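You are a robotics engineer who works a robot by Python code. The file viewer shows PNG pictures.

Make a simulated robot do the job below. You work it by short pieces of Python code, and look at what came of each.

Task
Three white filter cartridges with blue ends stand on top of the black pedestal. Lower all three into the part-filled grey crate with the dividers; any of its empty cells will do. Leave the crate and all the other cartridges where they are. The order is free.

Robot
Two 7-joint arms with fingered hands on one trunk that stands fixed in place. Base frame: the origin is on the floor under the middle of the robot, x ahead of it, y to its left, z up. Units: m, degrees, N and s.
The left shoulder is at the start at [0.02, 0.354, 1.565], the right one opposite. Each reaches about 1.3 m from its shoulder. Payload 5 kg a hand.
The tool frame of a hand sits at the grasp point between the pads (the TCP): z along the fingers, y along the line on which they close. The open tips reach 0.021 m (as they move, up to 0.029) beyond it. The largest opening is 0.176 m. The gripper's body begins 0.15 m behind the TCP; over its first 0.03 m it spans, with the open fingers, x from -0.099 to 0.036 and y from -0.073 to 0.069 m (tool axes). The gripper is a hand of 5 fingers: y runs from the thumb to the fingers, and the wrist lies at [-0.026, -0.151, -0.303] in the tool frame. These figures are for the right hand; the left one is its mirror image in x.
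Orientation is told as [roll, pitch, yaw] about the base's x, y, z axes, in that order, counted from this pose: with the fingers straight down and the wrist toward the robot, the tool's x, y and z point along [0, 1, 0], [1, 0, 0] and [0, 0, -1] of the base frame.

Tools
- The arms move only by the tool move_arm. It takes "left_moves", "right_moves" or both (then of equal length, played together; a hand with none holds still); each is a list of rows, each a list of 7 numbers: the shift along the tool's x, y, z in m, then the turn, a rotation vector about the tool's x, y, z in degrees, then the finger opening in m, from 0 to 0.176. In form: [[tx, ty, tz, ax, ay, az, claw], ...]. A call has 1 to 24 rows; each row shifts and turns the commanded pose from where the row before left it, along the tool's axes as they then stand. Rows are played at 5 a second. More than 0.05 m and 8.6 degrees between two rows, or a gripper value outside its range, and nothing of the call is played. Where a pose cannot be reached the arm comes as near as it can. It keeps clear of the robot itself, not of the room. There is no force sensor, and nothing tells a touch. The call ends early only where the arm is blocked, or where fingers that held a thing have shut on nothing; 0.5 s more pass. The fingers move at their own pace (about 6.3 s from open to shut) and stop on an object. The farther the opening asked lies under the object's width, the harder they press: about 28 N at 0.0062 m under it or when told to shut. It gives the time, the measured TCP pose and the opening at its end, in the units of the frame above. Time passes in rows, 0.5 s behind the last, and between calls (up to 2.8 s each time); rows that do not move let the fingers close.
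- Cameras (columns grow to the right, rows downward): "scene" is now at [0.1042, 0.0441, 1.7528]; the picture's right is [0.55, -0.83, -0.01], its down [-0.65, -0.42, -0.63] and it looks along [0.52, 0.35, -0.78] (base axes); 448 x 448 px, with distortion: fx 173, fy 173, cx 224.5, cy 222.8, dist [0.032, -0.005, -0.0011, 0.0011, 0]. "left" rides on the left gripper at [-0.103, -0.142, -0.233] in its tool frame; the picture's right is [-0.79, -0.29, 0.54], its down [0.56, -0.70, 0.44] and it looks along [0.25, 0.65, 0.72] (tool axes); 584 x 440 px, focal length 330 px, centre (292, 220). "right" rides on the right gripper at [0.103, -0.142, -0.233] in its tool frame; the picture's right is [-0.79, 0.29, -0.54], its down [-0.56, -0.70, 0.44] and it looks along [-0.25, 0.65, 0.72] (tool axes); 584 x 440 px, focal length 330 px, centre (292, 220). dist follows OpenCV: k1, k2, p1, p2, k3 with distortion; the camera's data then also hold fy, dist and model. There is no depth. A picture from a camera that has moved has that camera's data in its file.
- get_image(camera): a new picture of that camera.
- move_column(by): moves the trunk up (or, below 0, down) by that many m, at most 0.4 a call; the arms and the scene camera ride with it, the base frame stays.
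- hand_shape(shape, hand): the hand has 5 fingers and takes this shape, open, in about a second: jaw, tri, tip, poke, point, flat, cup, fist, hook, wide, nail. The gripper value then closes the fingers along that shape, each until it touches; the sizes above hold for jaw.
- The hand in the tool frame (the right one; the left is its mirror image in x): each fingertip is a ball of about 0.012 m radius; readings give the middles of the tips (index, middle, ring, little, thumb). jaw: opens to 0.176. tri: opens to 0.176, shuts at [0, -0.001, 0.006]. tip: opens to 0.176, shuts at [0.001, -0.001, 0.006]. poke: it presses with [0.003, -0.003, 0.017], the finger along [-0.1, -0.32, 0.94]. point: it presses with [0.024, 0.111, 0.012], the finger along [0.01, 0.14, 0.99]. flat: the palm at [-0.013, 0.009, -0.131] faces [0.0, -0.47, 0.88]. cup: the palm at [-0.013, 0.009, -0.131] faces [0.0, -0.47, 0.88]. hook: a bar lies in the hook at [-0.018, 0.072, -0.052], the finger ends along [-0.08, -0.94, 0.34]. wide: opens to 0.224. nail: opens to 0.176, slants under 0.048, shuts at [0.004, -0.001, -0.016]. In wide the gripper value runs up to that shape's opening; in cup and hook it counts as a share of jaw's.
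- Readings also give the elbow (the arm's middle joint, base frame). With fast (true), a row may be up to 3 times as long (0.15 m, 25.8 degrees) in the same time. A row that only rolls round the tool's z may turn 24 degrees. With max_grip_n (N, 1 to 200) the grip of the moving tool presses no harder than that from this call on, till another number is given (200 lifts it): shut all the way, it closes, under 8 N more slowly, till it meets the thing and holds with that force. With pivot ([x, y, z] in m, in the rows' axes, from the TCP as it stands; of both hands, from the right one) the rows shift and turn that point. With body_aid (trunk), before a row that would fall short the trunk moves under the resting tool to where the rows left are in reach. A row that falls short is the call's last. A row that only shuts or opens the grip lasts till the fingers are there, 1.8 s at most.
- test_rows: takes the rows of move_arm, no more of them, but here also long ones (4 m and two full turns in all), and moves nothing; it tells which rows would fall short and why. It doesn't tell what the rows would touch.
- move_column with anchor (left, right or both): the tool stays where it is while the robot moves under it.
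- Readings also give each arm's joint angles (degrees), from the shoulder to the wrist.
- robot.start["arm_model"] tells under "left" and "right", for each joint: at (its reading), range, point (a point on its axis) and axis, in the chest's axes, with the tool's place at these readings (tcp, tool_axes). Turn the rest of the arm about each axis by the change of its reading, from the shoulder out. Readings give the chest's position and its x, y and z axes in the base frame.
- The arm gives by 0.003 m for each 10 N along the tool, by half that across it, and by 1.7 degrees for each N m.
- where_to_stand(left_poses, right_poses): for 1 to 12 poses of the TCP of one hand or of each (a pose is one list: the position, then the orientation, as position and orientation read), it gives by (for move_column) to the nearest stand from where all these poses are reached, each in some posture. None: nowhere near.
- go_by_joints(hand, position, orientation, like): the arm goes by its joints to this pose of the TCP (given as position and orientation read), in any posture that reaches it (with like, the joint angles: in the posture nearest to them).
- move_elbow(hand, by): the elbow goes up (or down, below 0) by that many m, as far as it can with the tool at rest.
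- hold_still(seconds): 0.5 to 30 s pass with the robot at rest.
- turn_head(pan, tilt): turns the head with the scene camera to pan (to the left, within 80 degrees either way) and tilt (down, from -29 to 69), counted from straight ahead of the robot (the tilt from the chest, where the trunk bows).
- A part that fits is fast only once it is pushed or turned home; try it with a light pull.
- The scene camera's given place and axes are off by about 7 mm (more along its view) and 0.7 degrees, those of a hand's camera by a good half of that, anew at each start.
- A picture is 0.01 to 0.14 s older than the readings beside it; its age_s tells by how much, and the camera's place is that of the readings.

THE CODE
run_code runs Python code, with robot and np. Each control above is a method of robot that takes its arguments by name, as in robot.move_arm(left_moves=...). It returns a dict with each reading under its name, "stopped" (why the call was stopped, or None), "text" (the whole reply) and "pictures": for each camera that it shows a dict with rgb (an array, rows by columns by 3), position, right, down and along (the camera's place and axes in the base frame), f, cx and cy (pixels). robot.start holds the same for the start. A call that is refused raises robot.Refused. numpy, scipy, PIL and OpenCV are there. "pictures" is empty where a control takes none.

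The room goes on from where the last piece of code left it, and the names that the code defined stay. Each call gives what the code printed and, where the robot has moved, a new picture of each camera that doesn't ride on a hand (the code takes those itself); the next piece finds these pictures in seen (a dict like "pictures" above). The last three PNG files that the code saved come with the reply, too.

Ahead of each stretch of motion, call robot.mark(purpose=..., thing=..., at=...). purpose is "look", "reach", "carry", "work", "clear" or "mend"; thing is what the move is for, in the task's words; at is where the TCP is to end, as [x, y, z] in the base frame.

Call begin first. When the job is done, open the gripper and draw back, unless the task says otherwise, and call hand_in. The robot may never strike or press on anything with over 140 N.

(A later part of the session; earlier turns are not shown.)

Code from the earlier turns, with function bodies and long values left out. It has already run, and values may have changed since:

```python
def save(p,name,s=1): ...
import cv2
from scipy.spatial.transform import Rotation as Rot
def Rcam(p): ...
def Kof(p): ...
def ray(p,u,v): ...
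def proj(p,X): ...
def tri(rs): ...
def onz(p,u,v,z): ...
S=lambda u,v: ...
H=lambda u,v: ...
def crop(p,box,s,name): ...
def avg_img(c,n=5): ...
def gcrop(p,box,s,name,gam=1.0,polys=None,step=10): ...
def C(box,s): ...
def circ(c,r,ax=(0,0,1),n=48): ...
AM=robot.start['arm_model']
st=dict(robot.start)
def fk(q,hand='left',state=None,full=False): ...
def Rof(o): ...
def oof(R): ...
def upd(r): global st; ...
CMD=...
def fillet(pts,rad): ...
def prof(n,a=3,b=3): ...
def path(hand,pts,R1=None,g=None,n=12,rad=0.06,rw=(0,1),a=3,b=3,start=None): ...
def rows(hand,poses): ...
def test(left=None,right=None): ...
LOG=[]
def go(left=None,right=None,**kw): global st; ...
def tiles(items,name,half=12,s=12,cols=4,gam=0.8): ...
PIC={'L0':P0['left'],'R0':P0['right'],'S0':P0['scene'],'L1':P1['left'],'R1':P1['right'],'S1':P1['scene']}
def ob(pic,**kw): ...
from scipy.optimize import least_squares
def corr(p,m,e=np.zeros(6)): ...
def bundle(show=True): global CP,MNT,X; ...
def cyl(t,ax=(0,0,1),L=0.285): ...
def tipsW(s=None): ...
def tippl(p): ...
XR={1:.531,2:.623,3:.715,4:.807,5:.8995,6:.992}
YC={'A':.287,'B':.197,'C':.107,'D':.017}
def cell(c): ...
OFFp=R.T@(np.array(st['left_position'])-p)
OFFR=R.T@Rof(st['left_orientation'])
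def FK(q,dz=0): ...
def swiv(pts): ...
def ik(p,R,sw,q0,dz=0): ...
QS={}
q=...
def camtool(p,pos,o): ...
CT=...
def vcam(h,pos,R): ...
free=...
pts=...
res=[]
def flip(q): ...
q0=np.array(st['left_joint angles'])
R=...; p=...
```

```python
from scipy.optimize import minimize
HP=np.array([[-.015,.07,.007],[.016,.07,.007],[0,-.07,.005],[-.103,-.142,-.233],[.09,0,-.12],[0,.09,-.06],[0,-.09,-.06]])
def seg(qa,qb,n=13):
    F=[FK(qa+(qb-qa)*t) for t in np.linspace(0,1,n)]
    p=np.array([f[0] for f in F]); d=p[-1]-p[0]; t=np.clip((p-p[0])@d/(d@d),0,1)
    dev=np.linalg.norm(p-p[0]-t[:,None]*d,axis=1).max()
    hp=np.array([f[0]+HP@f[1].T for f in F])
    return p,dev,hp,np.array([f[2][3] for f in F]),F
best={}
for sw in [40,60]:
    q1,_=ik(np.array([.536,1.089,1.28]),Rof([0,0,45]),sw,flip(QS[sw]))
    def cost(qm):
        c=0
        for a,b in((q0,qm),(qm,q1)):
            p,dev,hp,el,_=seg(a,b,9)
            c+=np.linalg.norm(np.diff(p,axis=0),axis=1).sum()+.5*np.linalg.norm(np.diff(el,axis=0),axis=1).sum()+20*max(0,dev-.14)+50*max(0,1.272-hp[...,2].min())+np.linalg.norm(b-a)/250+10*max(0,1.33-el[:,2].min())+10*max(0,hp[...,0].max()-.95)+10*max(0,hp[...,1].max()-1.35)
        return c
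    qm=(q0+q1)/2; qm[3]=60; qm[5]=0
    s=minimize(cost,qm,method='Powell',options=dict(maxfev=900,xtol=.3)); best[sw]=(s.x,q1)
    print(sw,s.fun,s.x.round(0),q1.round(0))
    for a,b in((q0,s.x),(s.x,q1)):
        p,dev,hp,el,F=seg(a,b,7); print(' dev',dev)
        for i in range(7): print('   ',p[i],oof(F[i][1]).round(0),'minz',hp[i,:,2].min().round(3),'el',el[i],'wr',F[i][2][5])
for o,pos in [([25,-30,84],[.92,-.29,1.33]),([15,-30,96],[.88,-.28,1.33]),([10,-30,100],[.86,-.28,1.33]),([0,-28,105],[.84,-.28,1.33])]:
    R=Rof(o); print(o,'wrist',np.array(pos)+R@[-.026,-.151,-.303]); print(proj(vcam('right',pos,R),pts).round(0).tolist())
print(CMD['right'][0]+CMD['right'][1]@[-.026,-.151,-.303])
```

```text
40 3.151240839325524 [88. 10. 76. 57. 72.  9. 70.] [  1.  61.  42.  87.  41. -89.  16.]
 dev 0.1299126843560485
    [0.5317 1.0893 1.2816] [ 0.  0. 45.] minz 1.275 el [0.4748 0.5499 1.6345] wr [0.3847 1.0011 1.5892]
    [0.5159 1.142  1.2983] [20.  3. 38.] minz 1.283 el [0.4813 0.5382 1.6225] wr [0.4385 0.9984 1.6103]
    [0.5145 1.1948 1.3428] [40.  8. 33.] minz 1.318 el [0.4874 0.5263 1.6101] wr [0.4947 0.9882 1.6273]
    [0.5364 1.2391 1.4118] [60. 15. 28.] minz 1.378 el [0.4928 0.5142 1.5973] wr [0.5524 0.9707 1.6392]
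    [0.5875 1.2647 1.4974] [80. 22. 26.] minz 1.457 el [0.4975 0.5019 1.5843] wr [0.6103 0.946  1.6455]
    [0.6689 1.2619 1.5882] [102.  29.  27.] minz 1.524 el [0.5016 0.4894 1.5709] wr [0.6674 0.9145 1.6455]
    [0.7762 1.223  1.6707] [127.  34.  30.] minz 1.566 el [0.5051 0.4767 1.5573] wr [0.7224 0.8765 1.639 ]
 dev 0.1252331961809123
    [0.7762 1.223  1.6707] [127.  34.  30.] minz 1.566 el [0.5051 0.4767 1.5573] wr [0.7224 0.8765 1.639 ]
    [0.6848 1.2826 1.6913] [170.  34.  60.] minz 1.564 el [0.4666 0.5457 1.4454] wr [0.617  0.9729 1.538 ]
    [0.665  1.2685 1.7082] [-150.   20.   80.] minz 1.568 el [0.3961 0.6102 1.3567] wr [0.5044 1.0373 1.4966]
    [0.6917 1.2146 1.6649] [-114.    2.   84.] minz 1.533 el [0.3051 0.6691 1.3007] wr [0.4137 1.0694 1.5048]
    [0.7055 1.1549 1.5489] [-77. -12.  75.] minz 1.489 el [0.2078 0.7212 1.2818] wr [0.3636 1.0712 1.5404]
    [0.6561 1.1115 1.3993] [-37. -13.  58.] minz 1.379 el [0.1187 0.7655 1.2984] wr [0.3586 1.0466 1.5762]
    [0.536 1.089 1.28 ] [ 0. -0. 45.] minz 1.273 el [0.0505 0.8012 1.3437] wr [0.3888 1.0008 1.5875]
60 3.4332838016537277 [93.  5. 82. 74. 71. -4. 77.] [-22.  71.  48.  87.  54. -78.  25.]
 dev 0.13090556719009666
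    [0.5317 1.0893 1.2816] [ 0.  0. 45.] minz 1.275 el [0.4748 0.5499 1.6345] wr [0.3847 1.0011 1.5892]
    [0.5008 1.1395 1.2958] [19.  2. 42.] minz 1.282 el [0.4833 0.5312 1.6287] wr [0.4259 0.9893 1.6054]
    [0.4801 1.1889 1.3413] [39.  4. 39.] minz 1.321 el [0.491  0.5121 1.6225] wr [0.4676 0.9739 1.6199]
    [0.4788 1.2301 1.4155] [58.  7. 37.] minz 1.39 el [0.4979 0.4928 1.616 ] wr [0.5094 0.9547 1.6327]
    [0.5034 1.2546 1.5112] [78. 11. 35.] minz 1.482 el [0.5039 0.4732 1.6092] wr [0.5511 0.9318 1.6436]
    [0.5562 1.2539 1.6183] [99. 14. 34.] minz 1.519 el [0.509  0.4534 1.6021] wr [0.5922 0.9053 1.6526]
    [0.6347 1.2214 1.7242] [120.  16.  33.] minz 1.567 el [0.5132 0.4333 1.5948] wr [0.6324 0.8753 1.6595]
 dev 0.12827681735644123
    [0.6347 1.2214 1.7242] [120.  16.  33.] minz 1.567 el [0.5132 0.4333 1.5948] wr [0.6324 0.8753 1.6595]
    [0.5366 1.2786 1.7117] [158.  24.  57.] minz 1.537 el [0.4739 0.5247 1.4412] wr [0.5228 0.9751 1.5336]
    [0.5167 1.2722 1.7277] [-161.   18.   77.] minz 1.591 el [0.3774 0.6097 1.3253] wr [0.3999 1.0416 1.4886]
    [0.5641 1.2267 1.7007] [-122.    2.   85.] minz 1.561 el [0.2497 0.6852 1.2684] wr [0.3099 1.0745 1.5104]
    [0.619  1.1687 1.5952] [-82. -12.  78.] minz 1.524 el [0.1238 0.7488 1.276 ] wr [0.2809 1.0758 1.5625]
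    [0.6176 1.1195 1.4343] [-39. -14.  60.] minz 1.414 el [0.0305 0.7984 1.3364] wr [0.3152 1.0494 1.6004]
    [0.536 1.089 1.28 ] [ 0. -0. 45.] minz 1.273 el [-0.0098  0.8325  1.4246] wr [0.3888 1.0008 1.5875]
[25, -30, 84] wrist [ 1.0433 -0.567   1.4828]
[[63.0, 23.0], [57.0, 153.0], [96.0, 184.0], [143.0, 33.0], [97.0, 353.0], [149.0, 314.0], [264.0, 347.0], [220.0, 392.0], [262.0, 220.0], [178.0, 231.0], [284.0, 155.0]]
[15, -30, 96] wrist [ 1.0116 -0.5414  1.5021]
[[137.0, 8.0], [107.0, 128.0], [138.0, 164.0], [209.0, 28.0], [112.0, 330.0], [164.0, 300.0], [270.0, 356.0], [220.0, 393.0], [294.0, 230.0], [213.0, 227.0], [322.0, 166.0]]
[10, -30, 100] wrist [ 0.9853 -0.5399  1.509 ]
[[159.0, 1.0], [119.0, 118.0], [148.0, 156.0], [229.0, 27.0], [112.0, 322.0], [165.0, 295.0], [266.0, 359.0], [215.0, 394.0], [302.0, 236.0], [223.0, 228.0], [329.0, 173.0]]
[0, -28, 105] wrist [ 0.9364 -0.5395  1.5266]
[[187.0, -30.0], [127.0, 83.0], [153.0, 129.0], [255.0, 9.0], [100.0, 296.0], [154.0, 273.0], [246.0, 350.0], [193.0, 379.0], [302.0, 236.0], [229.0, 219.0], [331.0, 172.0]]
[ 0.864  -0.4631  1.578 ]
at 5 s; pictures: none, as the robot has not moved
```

```python
import io,contextlib,re
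def tq(poses,hand='left'):
    with contextlib.redirect_stdout(io.StringIO()): rw=rows(hand,poses)
    t=robot.test_rows(**{hand+'_moves':rw})['text'].split('\n')[0]
    if t.startswith('every'): return 'OK'
    m=re.search(r'\(row (\d+): ([^;]*); short by ([\d.]+)',t)
    return f'r{m[1]}:{m[2][-10:]}:{m[3]}' if m else t
for c in ['A3','A5','B4','B5','B6','C4']:
  for mid in [[.6,.85],[.95,.6]]:
    print(c,mid,[(yaw,tq([[np.array([*mid,1.25]),Rof([0,0,(45+yaw)/2]),.115],[np.r_[cell(c),1.23],Rof([0,0,yaw]),.115],[np.r_[cell(c),.868],Rof([0,0,yaw]),.115]])) for yaw in [-90,-45,-15,10,45]])
```

```text
A3 [0.6, 0.85] [(-90, "r2:bot's body:0.012"), (-45, "r2:bot's body:0.1"), (-15, "r2:bot's body:0.185"), (10, "r2:bot's body:0.005"), (45, "r2:bot's body:0.272")]
A3 [0.95, 0.6] [(-90, "r2:bot's body:0.011"), (-45, "r2:bot's body:0.111"), (-15, "r2:bot's body:0.143"), (10, "r2:bot's body:0.019"), (45, "r1:bot's body:0.021")]
A5 [0.6, 0.85] [(-90, 'r3: stretched:0.063'), (-45, 'OK'), (-15, "r2:bot's body:0.13"), (10, "r2:bot's body:0.06"), (45, "r2:bot's body:0.354")]
A5 [0.95, 0.6] [(-90, 'r3: stretched:0.063'), (-45, 'OK'), (-15, "r2:bot's body:0.051"), (10, "r2:bot's body:0.075"), (45, "r1:bot's body:0.021")]
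B4 [0.6, 0.85] [(-90, "r2:bot's body:0.066"), (-45, "r2:bot's body:0.198"), (-15, "r2:bot's body:0.269"), (10, "r2:bot's body:0.144"), (45, "r2:bot's body:0.39")]
B4 [0.95, 0.6] [(-90, "r2:bot's body:0.035"), (-45, "r2:bot's body:0.165"), (-15, "r2:bot's body:0.153"), (10, "r2:bot's body:0.215"), (45, "r1:bot's body:0.021")]
B5 [0.6, 0.85] [(-90, 'r3: stretched:0.052'), (-45, "r2:bot's body:0.165"), (-15, "r2:bot's body:0.236"), (10, "r2:bot's body:0.175"), (45, "r2:bot's body:0.425")]
B5 [0.95, 0.6] [(-90, 'r3: stretched:0.048'), (-45, "r2:bot's body:0.105"), (-15, "r2:bot's body:0.106"), (10, "r2:bot's body:0.207"), (45, "r1:bot's body:0.021")]
B6 [0.6, 0.85] [(-90, 'r2: stretched:0.044'), (-45, 'OK'), (-15, "r2:bot's body:0.137"), (10, "r2:bot's body:0.195"), (45, "r2:bot's body:0.445")]
B6 [0.95, 0.6] [(-90, 'r2: stretched:0.061'), (-45, 'OK'), (-15, "r2:bot's body:0.032"), (10, "r2:bot's body:0.213"), (45, "r1:bot's body:0.021")]
C4 [0.6, 0.85] [(-90, "r2:bot's body:0.201"), (-45, "r2:bot's body:0.308"), (-15, "r2:bot's body:0.343"), (10, "r2:bot's body:0.244"), (45, "r2:bot's body:0.475")]
C4 [0.95, 0.6] [(-90, "r2:bot's body:0.137"), (-45, "r2:bot's body:0.264"), (-15, "r2:bot's body:0.206"), (10, "r2:bot's body:0.325"), (45, "r1:bot's body:0.021")]
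at 5 s; pictures: scene
```

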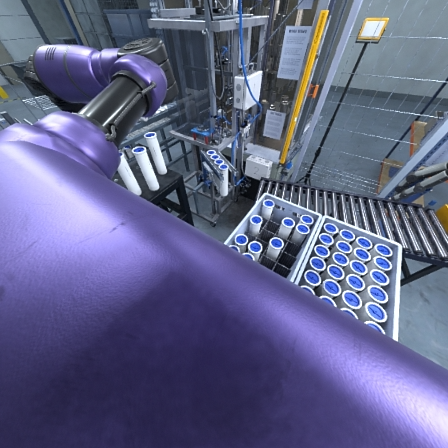

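```python
Rr=path('right',[[0.78,-0.29,1.35]],Rof([15,-29,94]),n=8,a=2,b=2)
t=tq(Rr,'right');print(t)
if t=='OK':
    robot.mark(purpose='look',thing='room for the left elbow beside the pedestal, and the crate',at=[0.78,-0.29,1.35])
    r=go(right=Rr)
    PIC['R2']=avg_img('right'); save(PIC['R2'],'a.png',2.5)
```

```text
OK
right 8 rows; max step 0.0206 6.55
stopped: None t 6.7
right cmd [ 0.78 -0.29  1.35] [ 15. -29.  94.] meas [0.7792, -0.2924, 1.3505] [14.8, -29.1, 94.2] w 0.1755 
  q [72.6, 35.9, -53.9, 56.1, 131.9, -98.1, -66.9] elbow [0.4262, -0.6236, 1.4568] 
  tips [[0.0099, 0.0995, 0.0061], [-0.0193, 0.1004, 0.006], [-0.0483, 0.101, -0.0004], [-0.075, 0.0976, -0.0317], [0.0005, -0.1005, 0.0037]]
chest [0.0228, -0.0025, 1.5635]
at 7 s; pictures: scene, a.png
```

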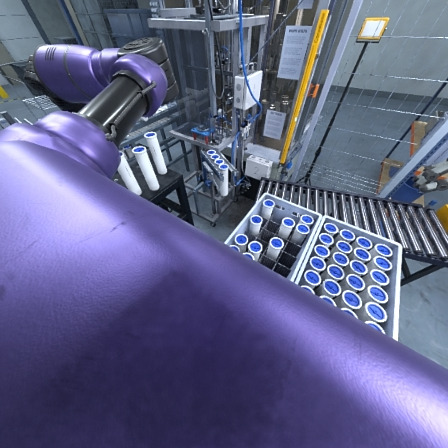

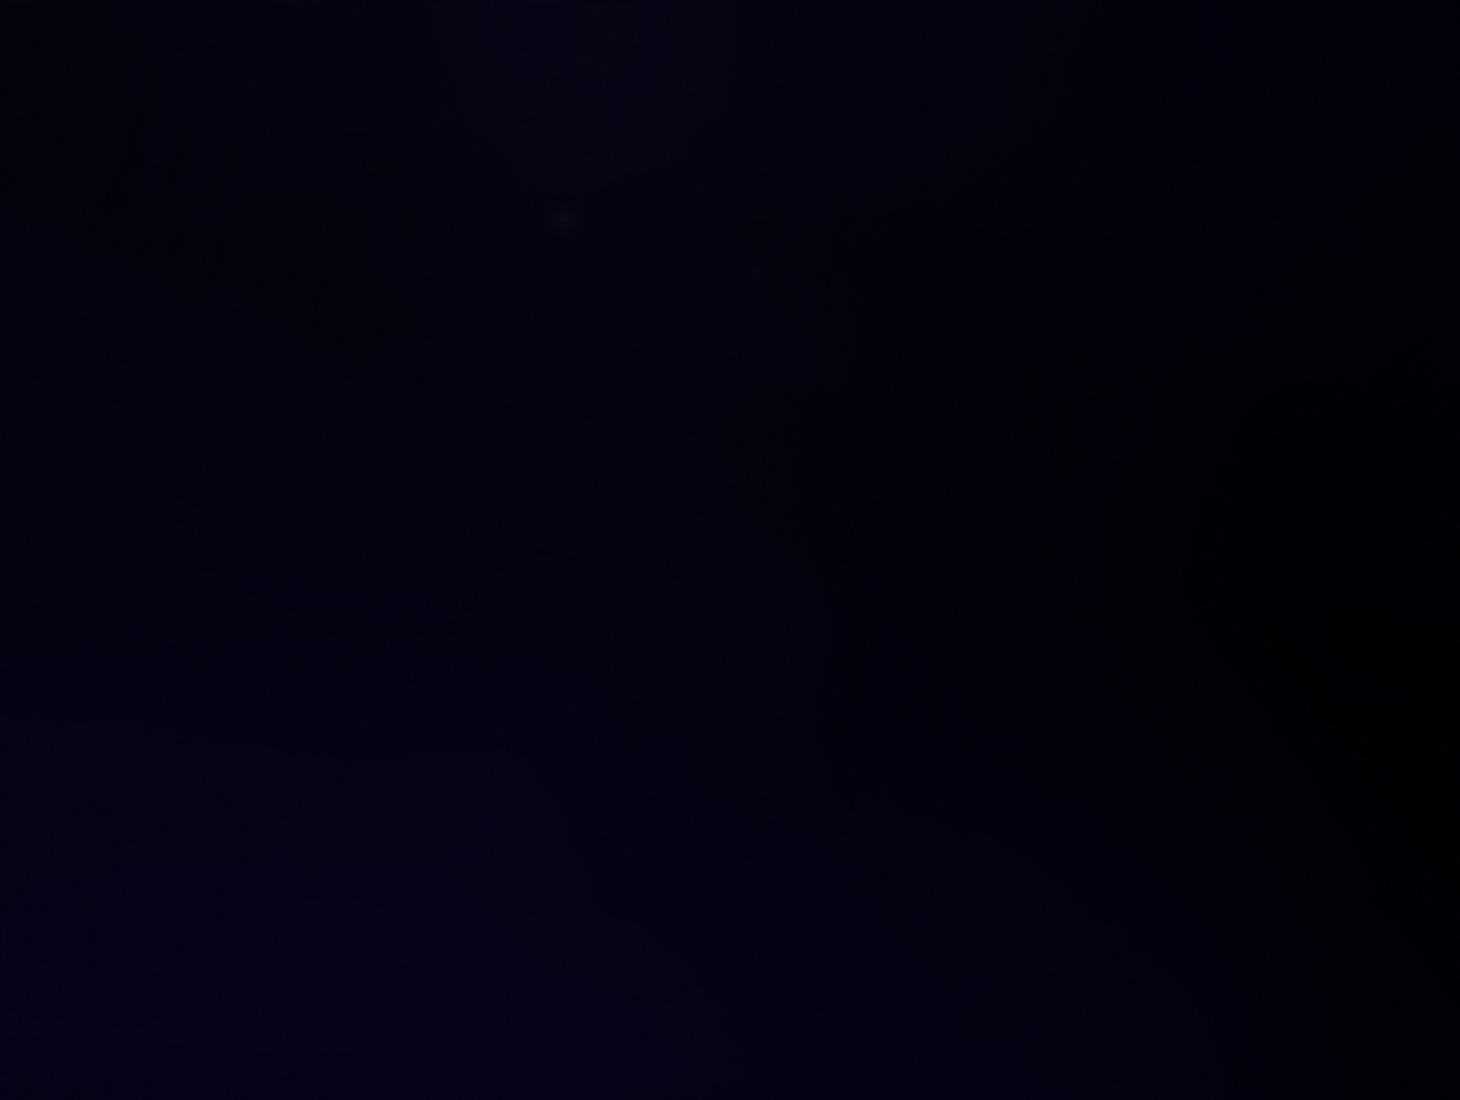

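```python
SH=np.array([0.0205,-0.356,1.564])
def elbowR(w,sw):
    d=np.linalg.norm(w-SH); a=(w-SH)/d
    x=(d*d+.5**2-.462**2)/(2*d); h=np.sqrt(max(0,.25-x*x))
    dn=np.array([0,0,-1.]);dn-=a*(a@dn);dn/=np.linalg.norm(dn); l=np.cross(a,dn)
    return SH+a*x+h*(np.cos(np.radians(sw))*dn+np.sin(np.radians(sw))*l),d
def dseg(P,a,b):
    P=np.atleast_2d(P);t=np.clip((P-a)@(b-a)/((b-a)@(b-a)),0,1); return np.linalg.norm(P-a-t[:,None]*(b-a),axis=1)
for s,p in [(LOG[0][1],PIC['R1']),(st,PIC['R2'])]:
    pt=np.array(fk(s['right_joint angles'],'right',s,True)[2]); print(swiv(pt),dseg(p['position'],pt[3],pt[5]),Rof(s['right_orientation']).T@(pt[5]-s['right_position']))
pts=np.array([[-.05,.8,1.4],[-.05,.8,1.05],[.2,.6,1.0],[.2,.8,1.4],[.62,0,.88],[.75,.25,.8],[.95,.25,.8],[.87,.06,.8],[.9,.2,1.05],[.715,.02,1.05]])
rng=np.random.default_rng(0);res=[]
for i in range(60000):
    pos=np.array([rng.uniform(.55,.9),rng.uniform(-.42,-.28),rng.uniform(1.15,1.42)]); o=[rng.uniform(-30,45),rng.uniform(-45,5),rng.uniform(40,120)]
    R=Rof(o); w=pos+R@[-.026,-.168,-.305]; e,d=elbowR(w,-70)
    if d>.92: continue
    c=vcam('right',pos,R); dc=dseg(c['position'],e,w)[0]
    if dc<.10: continue
    Xc=(pts-c['position'])@np.array([c['right'],c['down'],c['along']]).T; uv=Xc[:,:2]/Xc[:,2:]*329.7+[292,220]
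    m=min(cv2.pointPolygonTest(free,(float(u),float(v)),True) for u,v in uv)
    if m<5: continue
    res.append((round(np.linalg.norm(pos-CMD['right'][0])+.25*Rot.from_matrix(CMD['right'][1].T@R).magnitude()+np.linalg.norm(e-st['right_elbow']),3),round(m),round(dc,3),pos.round(2).tolist(),np.round(o).tolist(),e.round(2).tolist()))
for r_ in sorted(res)[:15]: print(r_)
```

```text
-71.14973872703949 [0.0981] [-0.0033 -0.1559 -0.3151]
-61.007179029352386 [0.0369] [-0.0016 -0.144  -0.3076]
(np.float64(0.295), 11, np.float64(0.1), [0.71, -0.29, 1.38], [5.0, -33.0, 88.0], [0.32, -0.74, 1.45])
(np.float64(0.352), 9, np.float64(0.1), [0.72, -0.37, 1.4], [25.0, -19.0, 71.0], [0.35, -0.73, 1.5])
(np.float64(0.369), 6, np.float64(0.1), [0.71, -0.28, 1.42], [-12.0, -33.0, 102.0], [0.32, -0.75, 1.47])
(np.float64(0.379), 23, np.float64(0.106), [0.77, -0.3, 1.26], [-28.0, -41.0, 117.0], [0.35, -0.69, 1.38])
(np.float64(0.389), 11, np.float64(0.102), [0.69, -0.32, 1.4], [6.0, -36.0, 85.0], [0.28, -0.77, 1.45])
(np.float64(0.392), 12, np.float64(0.107), [0.76, -0.29, 1.26], [-26.0, -43.0, 114.0], [0.33, -0.7, 1.38])
(np.float64(0.395), 5, np.float64(0.106), [0.7, -0.34, 1.4], [14.0, -37.0, 76.0], [0.28, -0.77, 1.45])
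(np.float64(0.416), 7, np.float64(0.106), [0.76, -0.35, 1.27], [-29.0, -37.0, 116.0], [0.32, -0.72, 1.4])
(np.float64(0.432), 5, np.float64(0.103), [0.7, -0.35, 1.25], [25.0, -29.0, 68.0], [0.29, -0.74, 1.39])
(np.float64(0.45), 6, np.float64(0.106), [0.67, -0.36, 1.42], [12.0, -31.0, 77.0], [0.26, -0.78, 1.47])
(np.float64(0.453), 17, np.float64(0.102), [0.73, -0.32, 1.19], [-22.0, -36.0, 118.0], [0.34, -0.69, 1.37])
(np.float64(0.461), 8, np.float64(0.1), [0.69, -0.3, 1.22], [-4.0, -42.0, 95.0], [0.28, -0.73, 1.35])
(np.float64(0.464), 16, np.float64(0.104), [0.69, -0.32, 1.29], [-19.0, -38.0, 108.0], [0.27, -0.76, 1.39])
(np.float64(0.472), 13, np.float64(0.1), [0.65, -0.32, 1.31], [-11.0, -35.0, 102.0], [0.25, -0.77, 1.4])
(np.float64(0.475), 10, np.float64(0.101), [0.68, -0.33, 1.37], [-26.0, -29.0, 114.0], [0.27, -0.77, 1.45])
at 7 s; pictures: none, as the robot has not moved
```

```python
def ev(x):
    pos=x[:3]/200;R=Rof(x[3:]); w=pos+R@[-.002,-.15,-.311]; e,d=elbowR(w,-64)
    c=vcam('right',pos,R); dc=dseg(c['position'],e,w)[0]
    Xc=(pts-c['position'])@np.array([c['right'],c['down'],c['along']]).T; uv=Xc[:,:2]/Xc[:,2:]*329.7+[292,220]
    m=min(cv2.pointPolygonTest(free,(float(u),float(v)),True) for u,v in uv)
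    los=min(dseg(c['position']+(p-c['position'])*np.linspace(0,.3,12)[:,None],e,w).min() for p in pts)
    return pos,R,e,d,dc,m,los
def cst(x):
    pos,R,e,d,dc,m,los=ev(x)
    return np.linalg.norm(pos-CMD['right'][0])+.2*Rot.from_matrix(CMD['right'][1].T@R).magnitude()+2*np.linalg.norm((e-st['right_elbow'])[:2])+30*max(0,.1-los)+.03*max(0,12-m)+10*max(0,d-.92)+10*max(0,pos[1]+.29)
s=min((minimize(cst,np.r_[np.array(r_[3])*200,r_[4]],method='Nelder-Mead',options=dict(maxfev=1500)) for r_ in sorted(res)[:4]),key=lambda s:s.fun)
pos,R,e,d,dc,m,los=ev(s.x);print(pos,s.x[3:],e,d,dc,m,los)
Rr=path('right',[pos],R,n=8,a=2,b=2);t=tq(Rr,'right');print(t)
if t=='OK' and los>.098 and e[1]>-.76:
    robot.mark(purpose='look',thing='room for the left elbow beside the pedestal, and the crate',at=[float(v) for v in pos])
    r=go(right=Rr)
    PIC['R2']=avg_img('right'); save(PIC['R2'],'a.png',2.5)
```

```text
[ 0.8613 -0.2907  1.2952] [-29.5196 -36.1849 122.5648] [ 0.4232 -0.618   1.4253] 0.9114852648008719 0.09952150264789195 13.504805564880371 0.09952150264789195
OK
right 8 rows; max step 0.017 6.58
stopped: None t 8.7
right cmd [ 0.8613 -0.2907  1.2952] [-29.5 -36.2 122.6] meas [0.8607, -0.2918, 1.2966] [-29.5, -36.3, 122.7] w 0.1755 
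  q [65.6, 32.7, -44.8, 47.3, 132.3, -96.0, -108.8] elbow [0.4256, -0.6039, 1.4075] 
  tips [[0.0099, 0.0995, 0.0061], [-0.0193, 0.1004, 0.006], [-0.0483, 0.101, -0.0004], [-0.075, 0.0976, -0.0317], [0.0005, -0.1005, 0.0037]]
chest [0.0225, -0.0025, 1.5639]
at 9 s; pictures: scene, a.png
```

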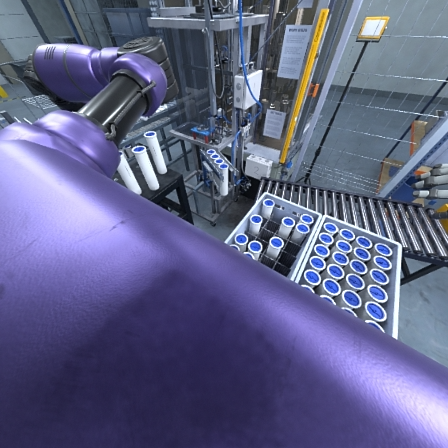

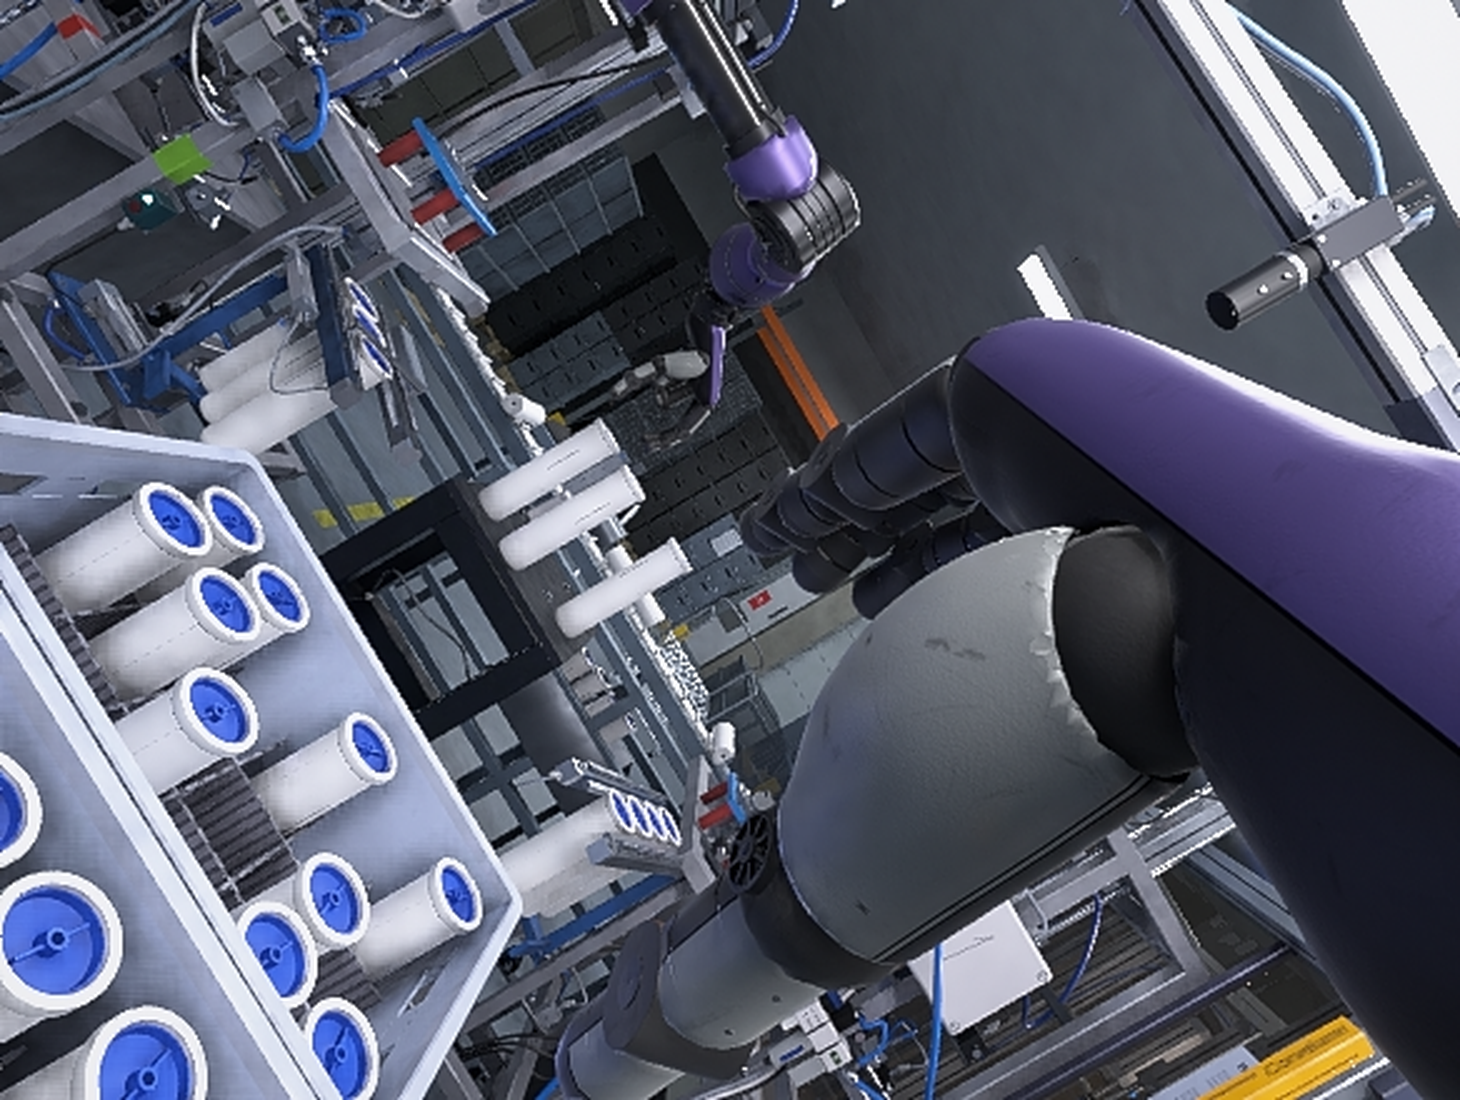

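```python
def level(p,az,el,f,W,Hh):
    az,el=np.radians([az,el]); a=np.array([np.cos(el)*np.cos(az),np.cos(el)*np.sin(az),np.sin(el)]); r=np.array([np.sin(az),-np.cos(az),0]); d=np.cross(a,r)
    q=dict(position=p['position'],right=r,down=d,along=a,f=f,cx=W/2,cy=Hh/2)
    u,v=np.meshgrid(np.arange(W),np.arange(Hh)); D=a+((u-W/2)/f)[...,None]*r+((v-Hh/2)/f)[...,None]*d
    uv=proj(p,p['position']+D.reshape(-1,3)).reshape(Hh,W,2).astype(np.float32)
    q['rgb']=cv2.remap(p['rgb'],uv[...,0],uv[...,1],cv2.INTER_CUBIC); return q
CP['R2']=corr(PIC['R2'],MNT['R']); print(CP['R2']['position'])
V=level(CP['R2'],115,-8,1500,1300,1200)
gcrop(V,(0,0,1300,1200),1,'a.png',.75,step=100)
gcrop(CP['L0'],(330,220,584,440),5,'b.png',1.2)
V2=level(CP['S1'],40,-20,900,900,1100)
gcrop(V2,(0,0,900,1100),1,'c.png',.9,step=100)
```

```text
[ 0.797  -0.5766  1.3365]
Traceback (most recent call last):
  File "code22", line 12, in <module>
    V2=level(CP['S1'],40,-20,900,900,1100)
             ~~^^^^^^
KeyError: 'S1'
at 9 s; pictures: a.png, b.png
```

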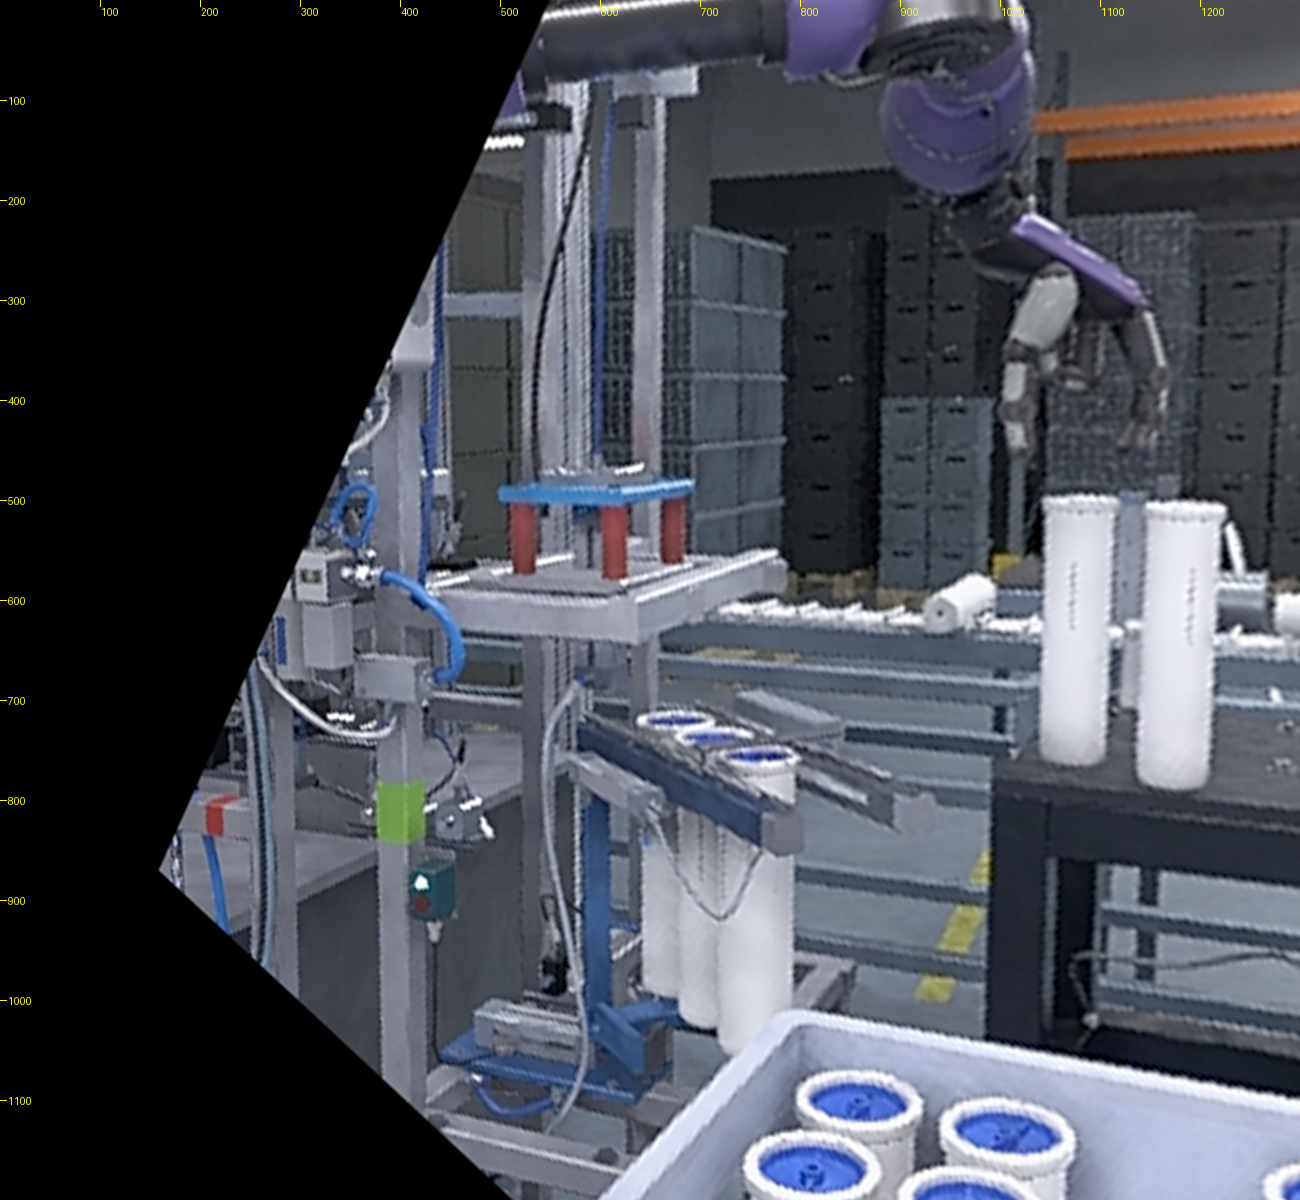

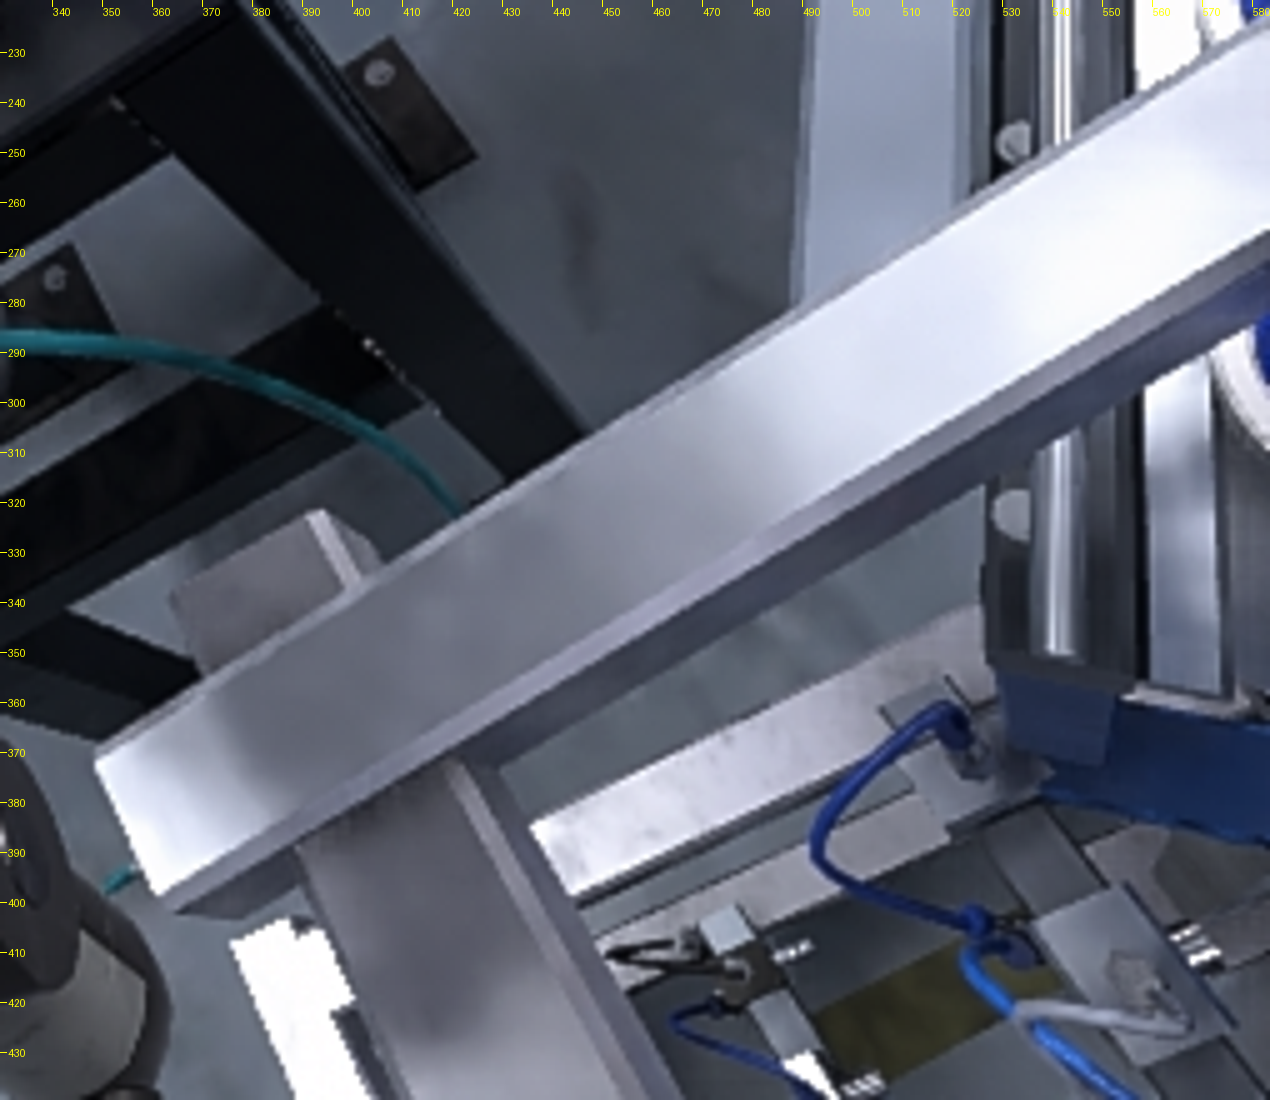

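```python
E,res_=tri([ray(V,782,552),ray(CP['L0'],349,371)]);print('bar end',E,res_)
print('chute end',tri([ray(V,920,795),ray(CP['L0'],540,76)]))
zt=E[2]
for n,uv in [('corner',(637,598)),('side@post',(420,592)),('red near',(613,578)),('red left',(523,573)),('red far',(673,562))]: print(n,onz(V,*uv,zt))
for n,uv in [('cart',(758,755)),('cart',(715,735)),('cart',(675,719)),('rail end',(782,812))]: print(n,onz(V,*uv,.947))
def atx(p,u,v,x): o,d=ray(p,u,v); return o+d*(x-o[0])/d[0]
def aty(p,u,v,y): o,d=ray(p,u,v); return o+d*(y-o[1])/d[1]
for n,uv in [('far post R edge',(663,300)),('mid post R edge',(592,300)),('blue hose',(612,120)),('near post R edge',(425,420)),('near hose',(445,300)),('top frame corner',(697,95)),('blue plate near',(612,490)),('plate top',(640,465)),('black bracket',(570,120))]:
    print(n,[aty(V,*uv,y).round(3).tolist() for y in (.6,.7,.8,.9,1.0,1.1)])
CP['S1']=corr(PIC['S1'],MNT['S'])
V2=level(CP['S1'],40,-20,1100,900,1100)
gcrop(V2,(0,0,900,1100),1,'a.png',.9,step=100)
gcrop(V,(350,0,850,700),2,'b.png',.75,step=50)
V3=level(CP['R1'],62,-22,1100,900,900)
gcrop(V3,(0,0,900,900),1,'c.png',.8,step=100)
```

```text
bar end [0.2003 1.0613 1.1479] [0.0024, 0.0024]
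chute end (array([0.4784, 0.6567, 0.9916]), [0.0006, 0.0006])
corner [0.2138 0.6461 1.1479]
side@post [0.0116 0.5969 1.1479]
red near [0.1289 0.7679 1.1479]
red left [0.026  0.7658 1.1479]
red far [0.1259 0.9226 1.1479]
cart [0.2371 0.8989 0.947 ]
cart [0.1591 0.9664 0.947 ]
cart [0.0838 1.0235 0.947 ]
rail end [0.336  0.7027 0.947 ]
far post R edge [[0.261, 0.6, 1.411], [0.215, 0.7, 1.418], [0.169, 0.8, 1.424], [0.124, 0.9, 1.43], [0.078, 1.0, 1.437], [0.033, 1.1, 1.443]]
mid post R edge [[0.193, 0.6, 1.413], [0.142, 0.7, 1.419], [0.09, 0.8, 1.426], [0.039, 0.9, 1.432], [-0.012, 1.0, 1.439], [-0.064, 1.1, 1.445]]
blue hose [[0.213, 0.6, 1.562], [0.163, 0.7, 1.581], [0.114, 0.8, 1.6], [0.064, 0.9, 1.619], [0.014, 1.0, 1.639], [-0.035, 1.1, 1.658]]
near post R edge [[0.019, 0.6, 1.308], [-0.047, 0.7, 1.306], [-0.113, 0.8, 1.304], [-0.179, 0.9, 1.301], [-0.245, 1.0, 1.299], [-0.312, 1.1, 1.296]]
near hose [[0.043, 0.6, 1.417], [-0.021, 0.7, 1.423], [-0.085, 0.8, 1.43], [-0.149, 0.9, 1.437], [-0.213, 1.0, 1.444], [-0.277, 1.1, 1.451]]
top frame corner [[0.291, 0.6, 1.576], [0.248, 0.7, 1.597], [0.205, 0.8, 1.617], [0.162, 0.9, 1.637], [0.119, 1.0, 1.658], [0.076, 1.1, 1.678]]
blue plate near [[0.212, 0.6, 1.249], [0.162, 0.7, 1.242], [0.112, 0.8, 1.234], [0.062, 0.9, 1.227], [0.013, 1.0, 1.219], [-0.037, 1.1, 1.212]]
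plate top [[0.239, 0.6, 1.271], [0.191, 0.7, 1.266], [0.144, 0.8, 1.26], [0.097, 0.9, 1.255], [0.049, 1.0, 1.249], [0.002, 1.1, 1.244]]
black bracket [[0.173, 0.6, 1.565], [0.12, 0.7, 1.584], [0.067, 0.8, 1.604], [0.014, 0.9, 1.623], [-0.039, 1.0, 1.643], [-0.093, 1.1, 1.662]]
at 9 s; pictures: a.png, b.png, c.png
```

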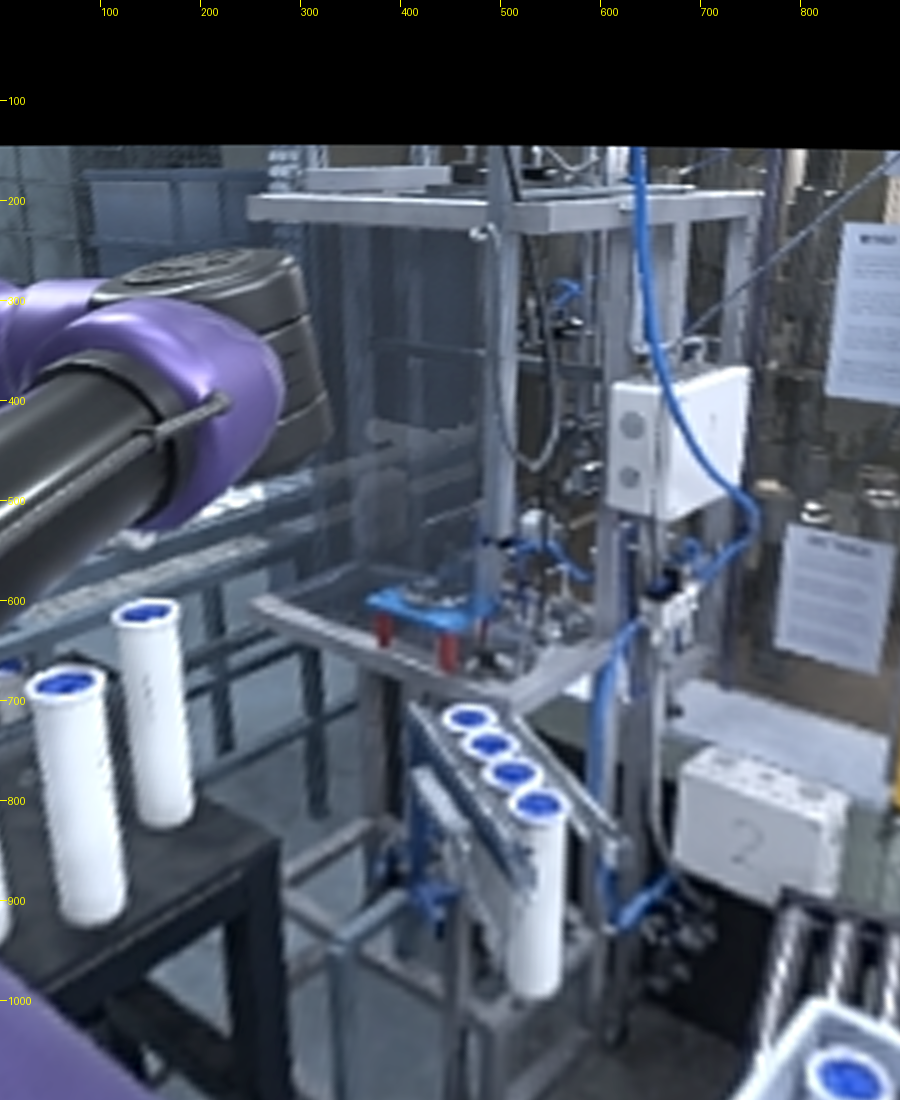

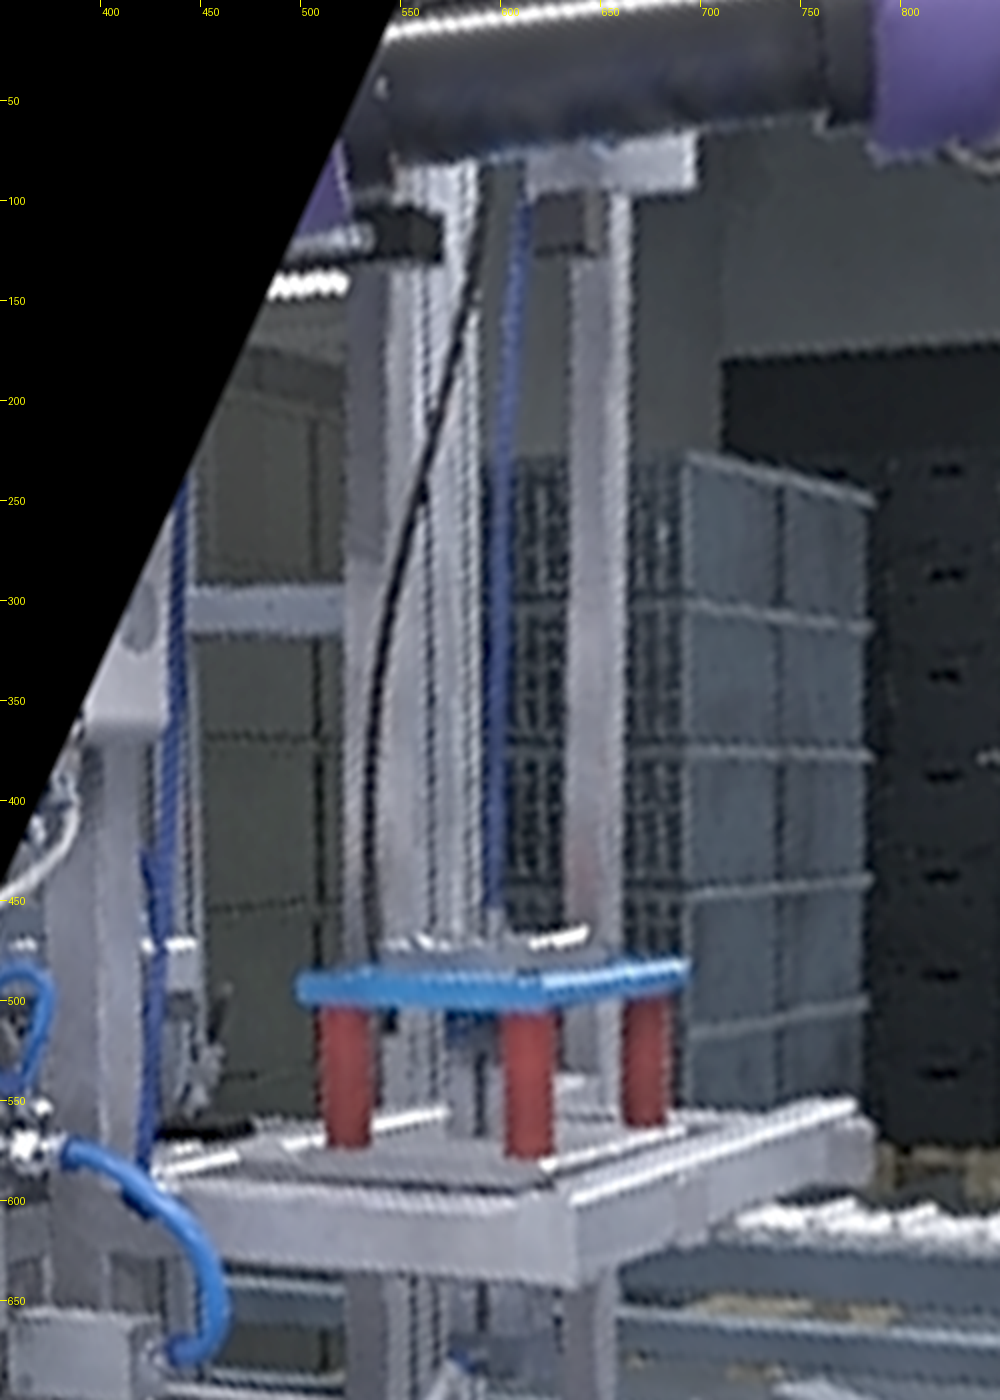

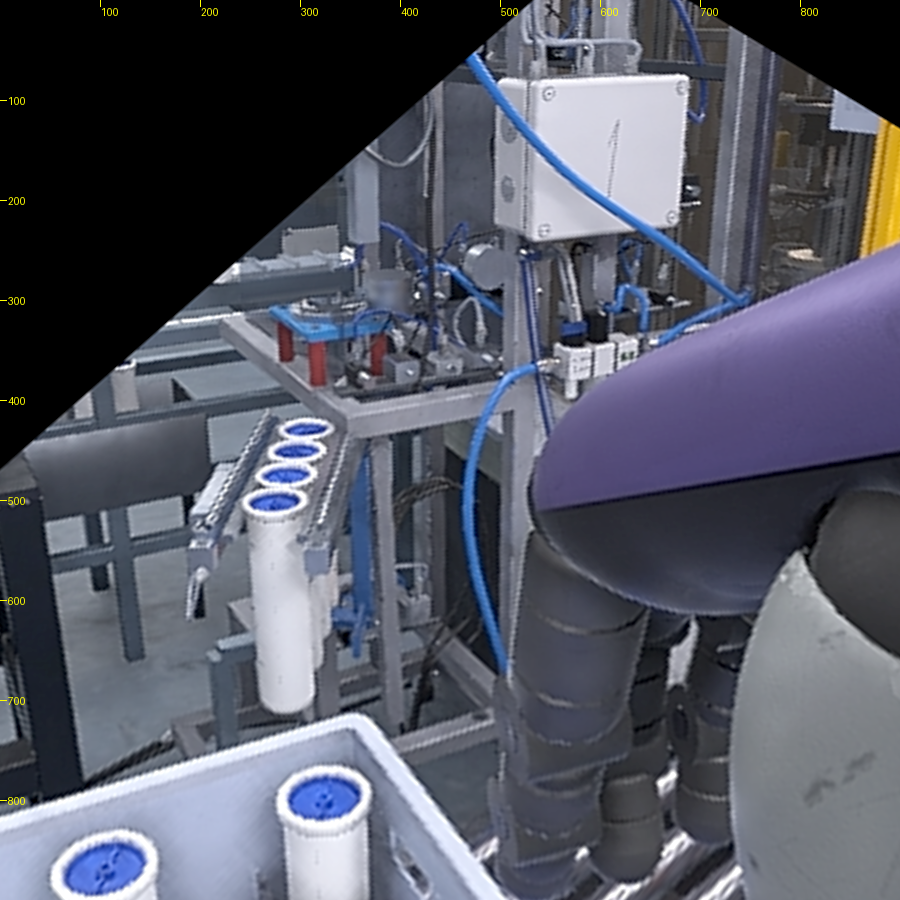

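```python
OFF={}
for h in ['left','right']:
    s=robot.start if h=='right' else LOG[0][1]
    p,R=fk(s[h+'_joint angles'],h,s); OFF[h]=(R.T@(np.array(s[h+'_position'])-p),R.T@Rof(s[h+'_orientation']))
def FJ(q,h='left'):
    m=AM[h];R=np.eye(3);t=np.zeros(3);P_=[];A=[]
    for i in range(7):
        p=np.array(m['point'][i]);a=np.array(m['axis'][i]);a=a/np.linalg.norm(a)
        P_.append(R@p+t);A.append(R@a)
        Ri=cv2.Rodrigues(a*np.radians(q[i]-m['at'][i]))[0]; t=R@(p-Ri@p)+t;R=R@Ri
    Cc=np.array(st['chest axes']).T;c=np.array(st['chest position'])
    Ro=Cc@R@np.array(m['tool_axes']).T;pos=Cc@(R@np.array(m['tcp'])+t)+c+Ro@OFF[h][0];Ro=Ro@OFF[h][1]
    P_=np.array(P_)@Cc.T+c;A=np.array(A)@Cc.T
    return pos,Ro,P_,np.vstack([np.cross(A,pos-P_).T,A.T])
def sim(q,poses,h='left',W=np.ones(7),k=0.,sub=3):
    q=np.array(q,float);out=[];rg=np.array(AM[h]['range'])
    for p,R,_ in poses:
        for it in range(sub+1):
            a,B,P_,J=FJ(q,h); e=np.r_[p-a,cv2.Rodrigues(R@B.T)[0].ravel()]/max(1,sub-it)
            Ji=np.diag(1/W)@np.linalg.pinv(J/W)
            q=q+np.degrees(Ji@e)+k*(np.eye(7)-Ji@J)@(rg.mean(1)-q)
        out.append(q.copy())
    return out
s0=robot.start
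sL=[np.array([0.2545,1.0523,1.2212]),Rof([0,0,0]),0];sR=[np.array([0.6561,0.092,1.2751]),Rof([0,0,0]),0]
D=[('left',s0,path('left',[[0.35,1.06,1.285],[0.533,1.089,1.28]],Rof([0,0,45]),0.115,n=16,rad=0.1,start=sL),LOG[0][1])]
D.append(('right',s0,path('right',[[0.84,-0.08,1.275],[0.87,-0.31,1.275]],Rof([0,0,78]),n=16,rad=0.2,start=sR),LOG[0][1]))
D.append(('right',LOG[0][1],path('right',[[0.78,-0.29,1.35]],Rof([15,-29,94]),n=8,a=2,b=2,start=D[-1][2][-1]),LOG[1][1]))
D.append(('right',LOG[1][1],Rr,LOG[2][1]))
for h,a,ps,b in D:
    print(h,'real',b[h+'_joint angles'],round(swiv(FJ(a[h+'_joint angles'],h)[2])),round(swiv(FJ(b[h+'_joint angles'],h)[2])))
    for k in [0,.002,.005]:
        q=sim(a[h+'_joint angles'],ps,h,k=k)[-1];print('   ',k,q.round(1),round(swiv(FJ(q,h)[2])))
```

```text
left real [99.2, 19.0, 93.8, 87.6, 116.4, 68.0, 110.2] -94 -101
    0 [ 93.7  18.8  90.1  87.5 120.9  72.6 113.1] -93
    0.002 [ 98.4  18.9  93.5  87.5 117.   68.4 110.7] -100
    0.005 [104.2  19.5  97.8  87.5 112.4  63.  108. ] -108
right real [78.8, 39.0, -66.0, 70.0, 103.8, -77.5, -50.6] -78 -71
    0 [ 78.6  37.4 -64.7  64.6 104.1 -79.6 -54. ] -70
    0.002 [ 76.3  36.4 -59.9  64.6 100.7 -81.8 -53.6] -66
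    0.005 [ 73.5  34.9 -53.8  64.6  96.3 -84.6 -53.1] -60
right real [72.6, 35.9, -53.9, 56.1, 131.9, -98.1, -66.9] -71 -61
    0 [  74.5   32.2  -54.6   45.4  131.1 -102.4  -71.1] -60
    0.002 [  73.2   31.3  -50.4   45.4  127.8 -103.6  -70.2] -57
    0.005 [  71.6   30.   -44.7   45.4  123.4 -105.2  -68.9] -51
right real [65.6, 32.7, -44.8, 47.3, 132.3, -96.0, -108.8] -61 -54
    0 [  70.8   27.   -47.    30.2  131.3 -102.8 -115.6] -53
    0.002 [  69.9   26.2  -42.2   30.2  127.1 -103.8 -114.8] -49
    0.005 [  68.8   25.1  -35.8   30.2  121.5 -105.1 -113.8] -43
at 9 s; pictures: none, as the robot has not moved
```

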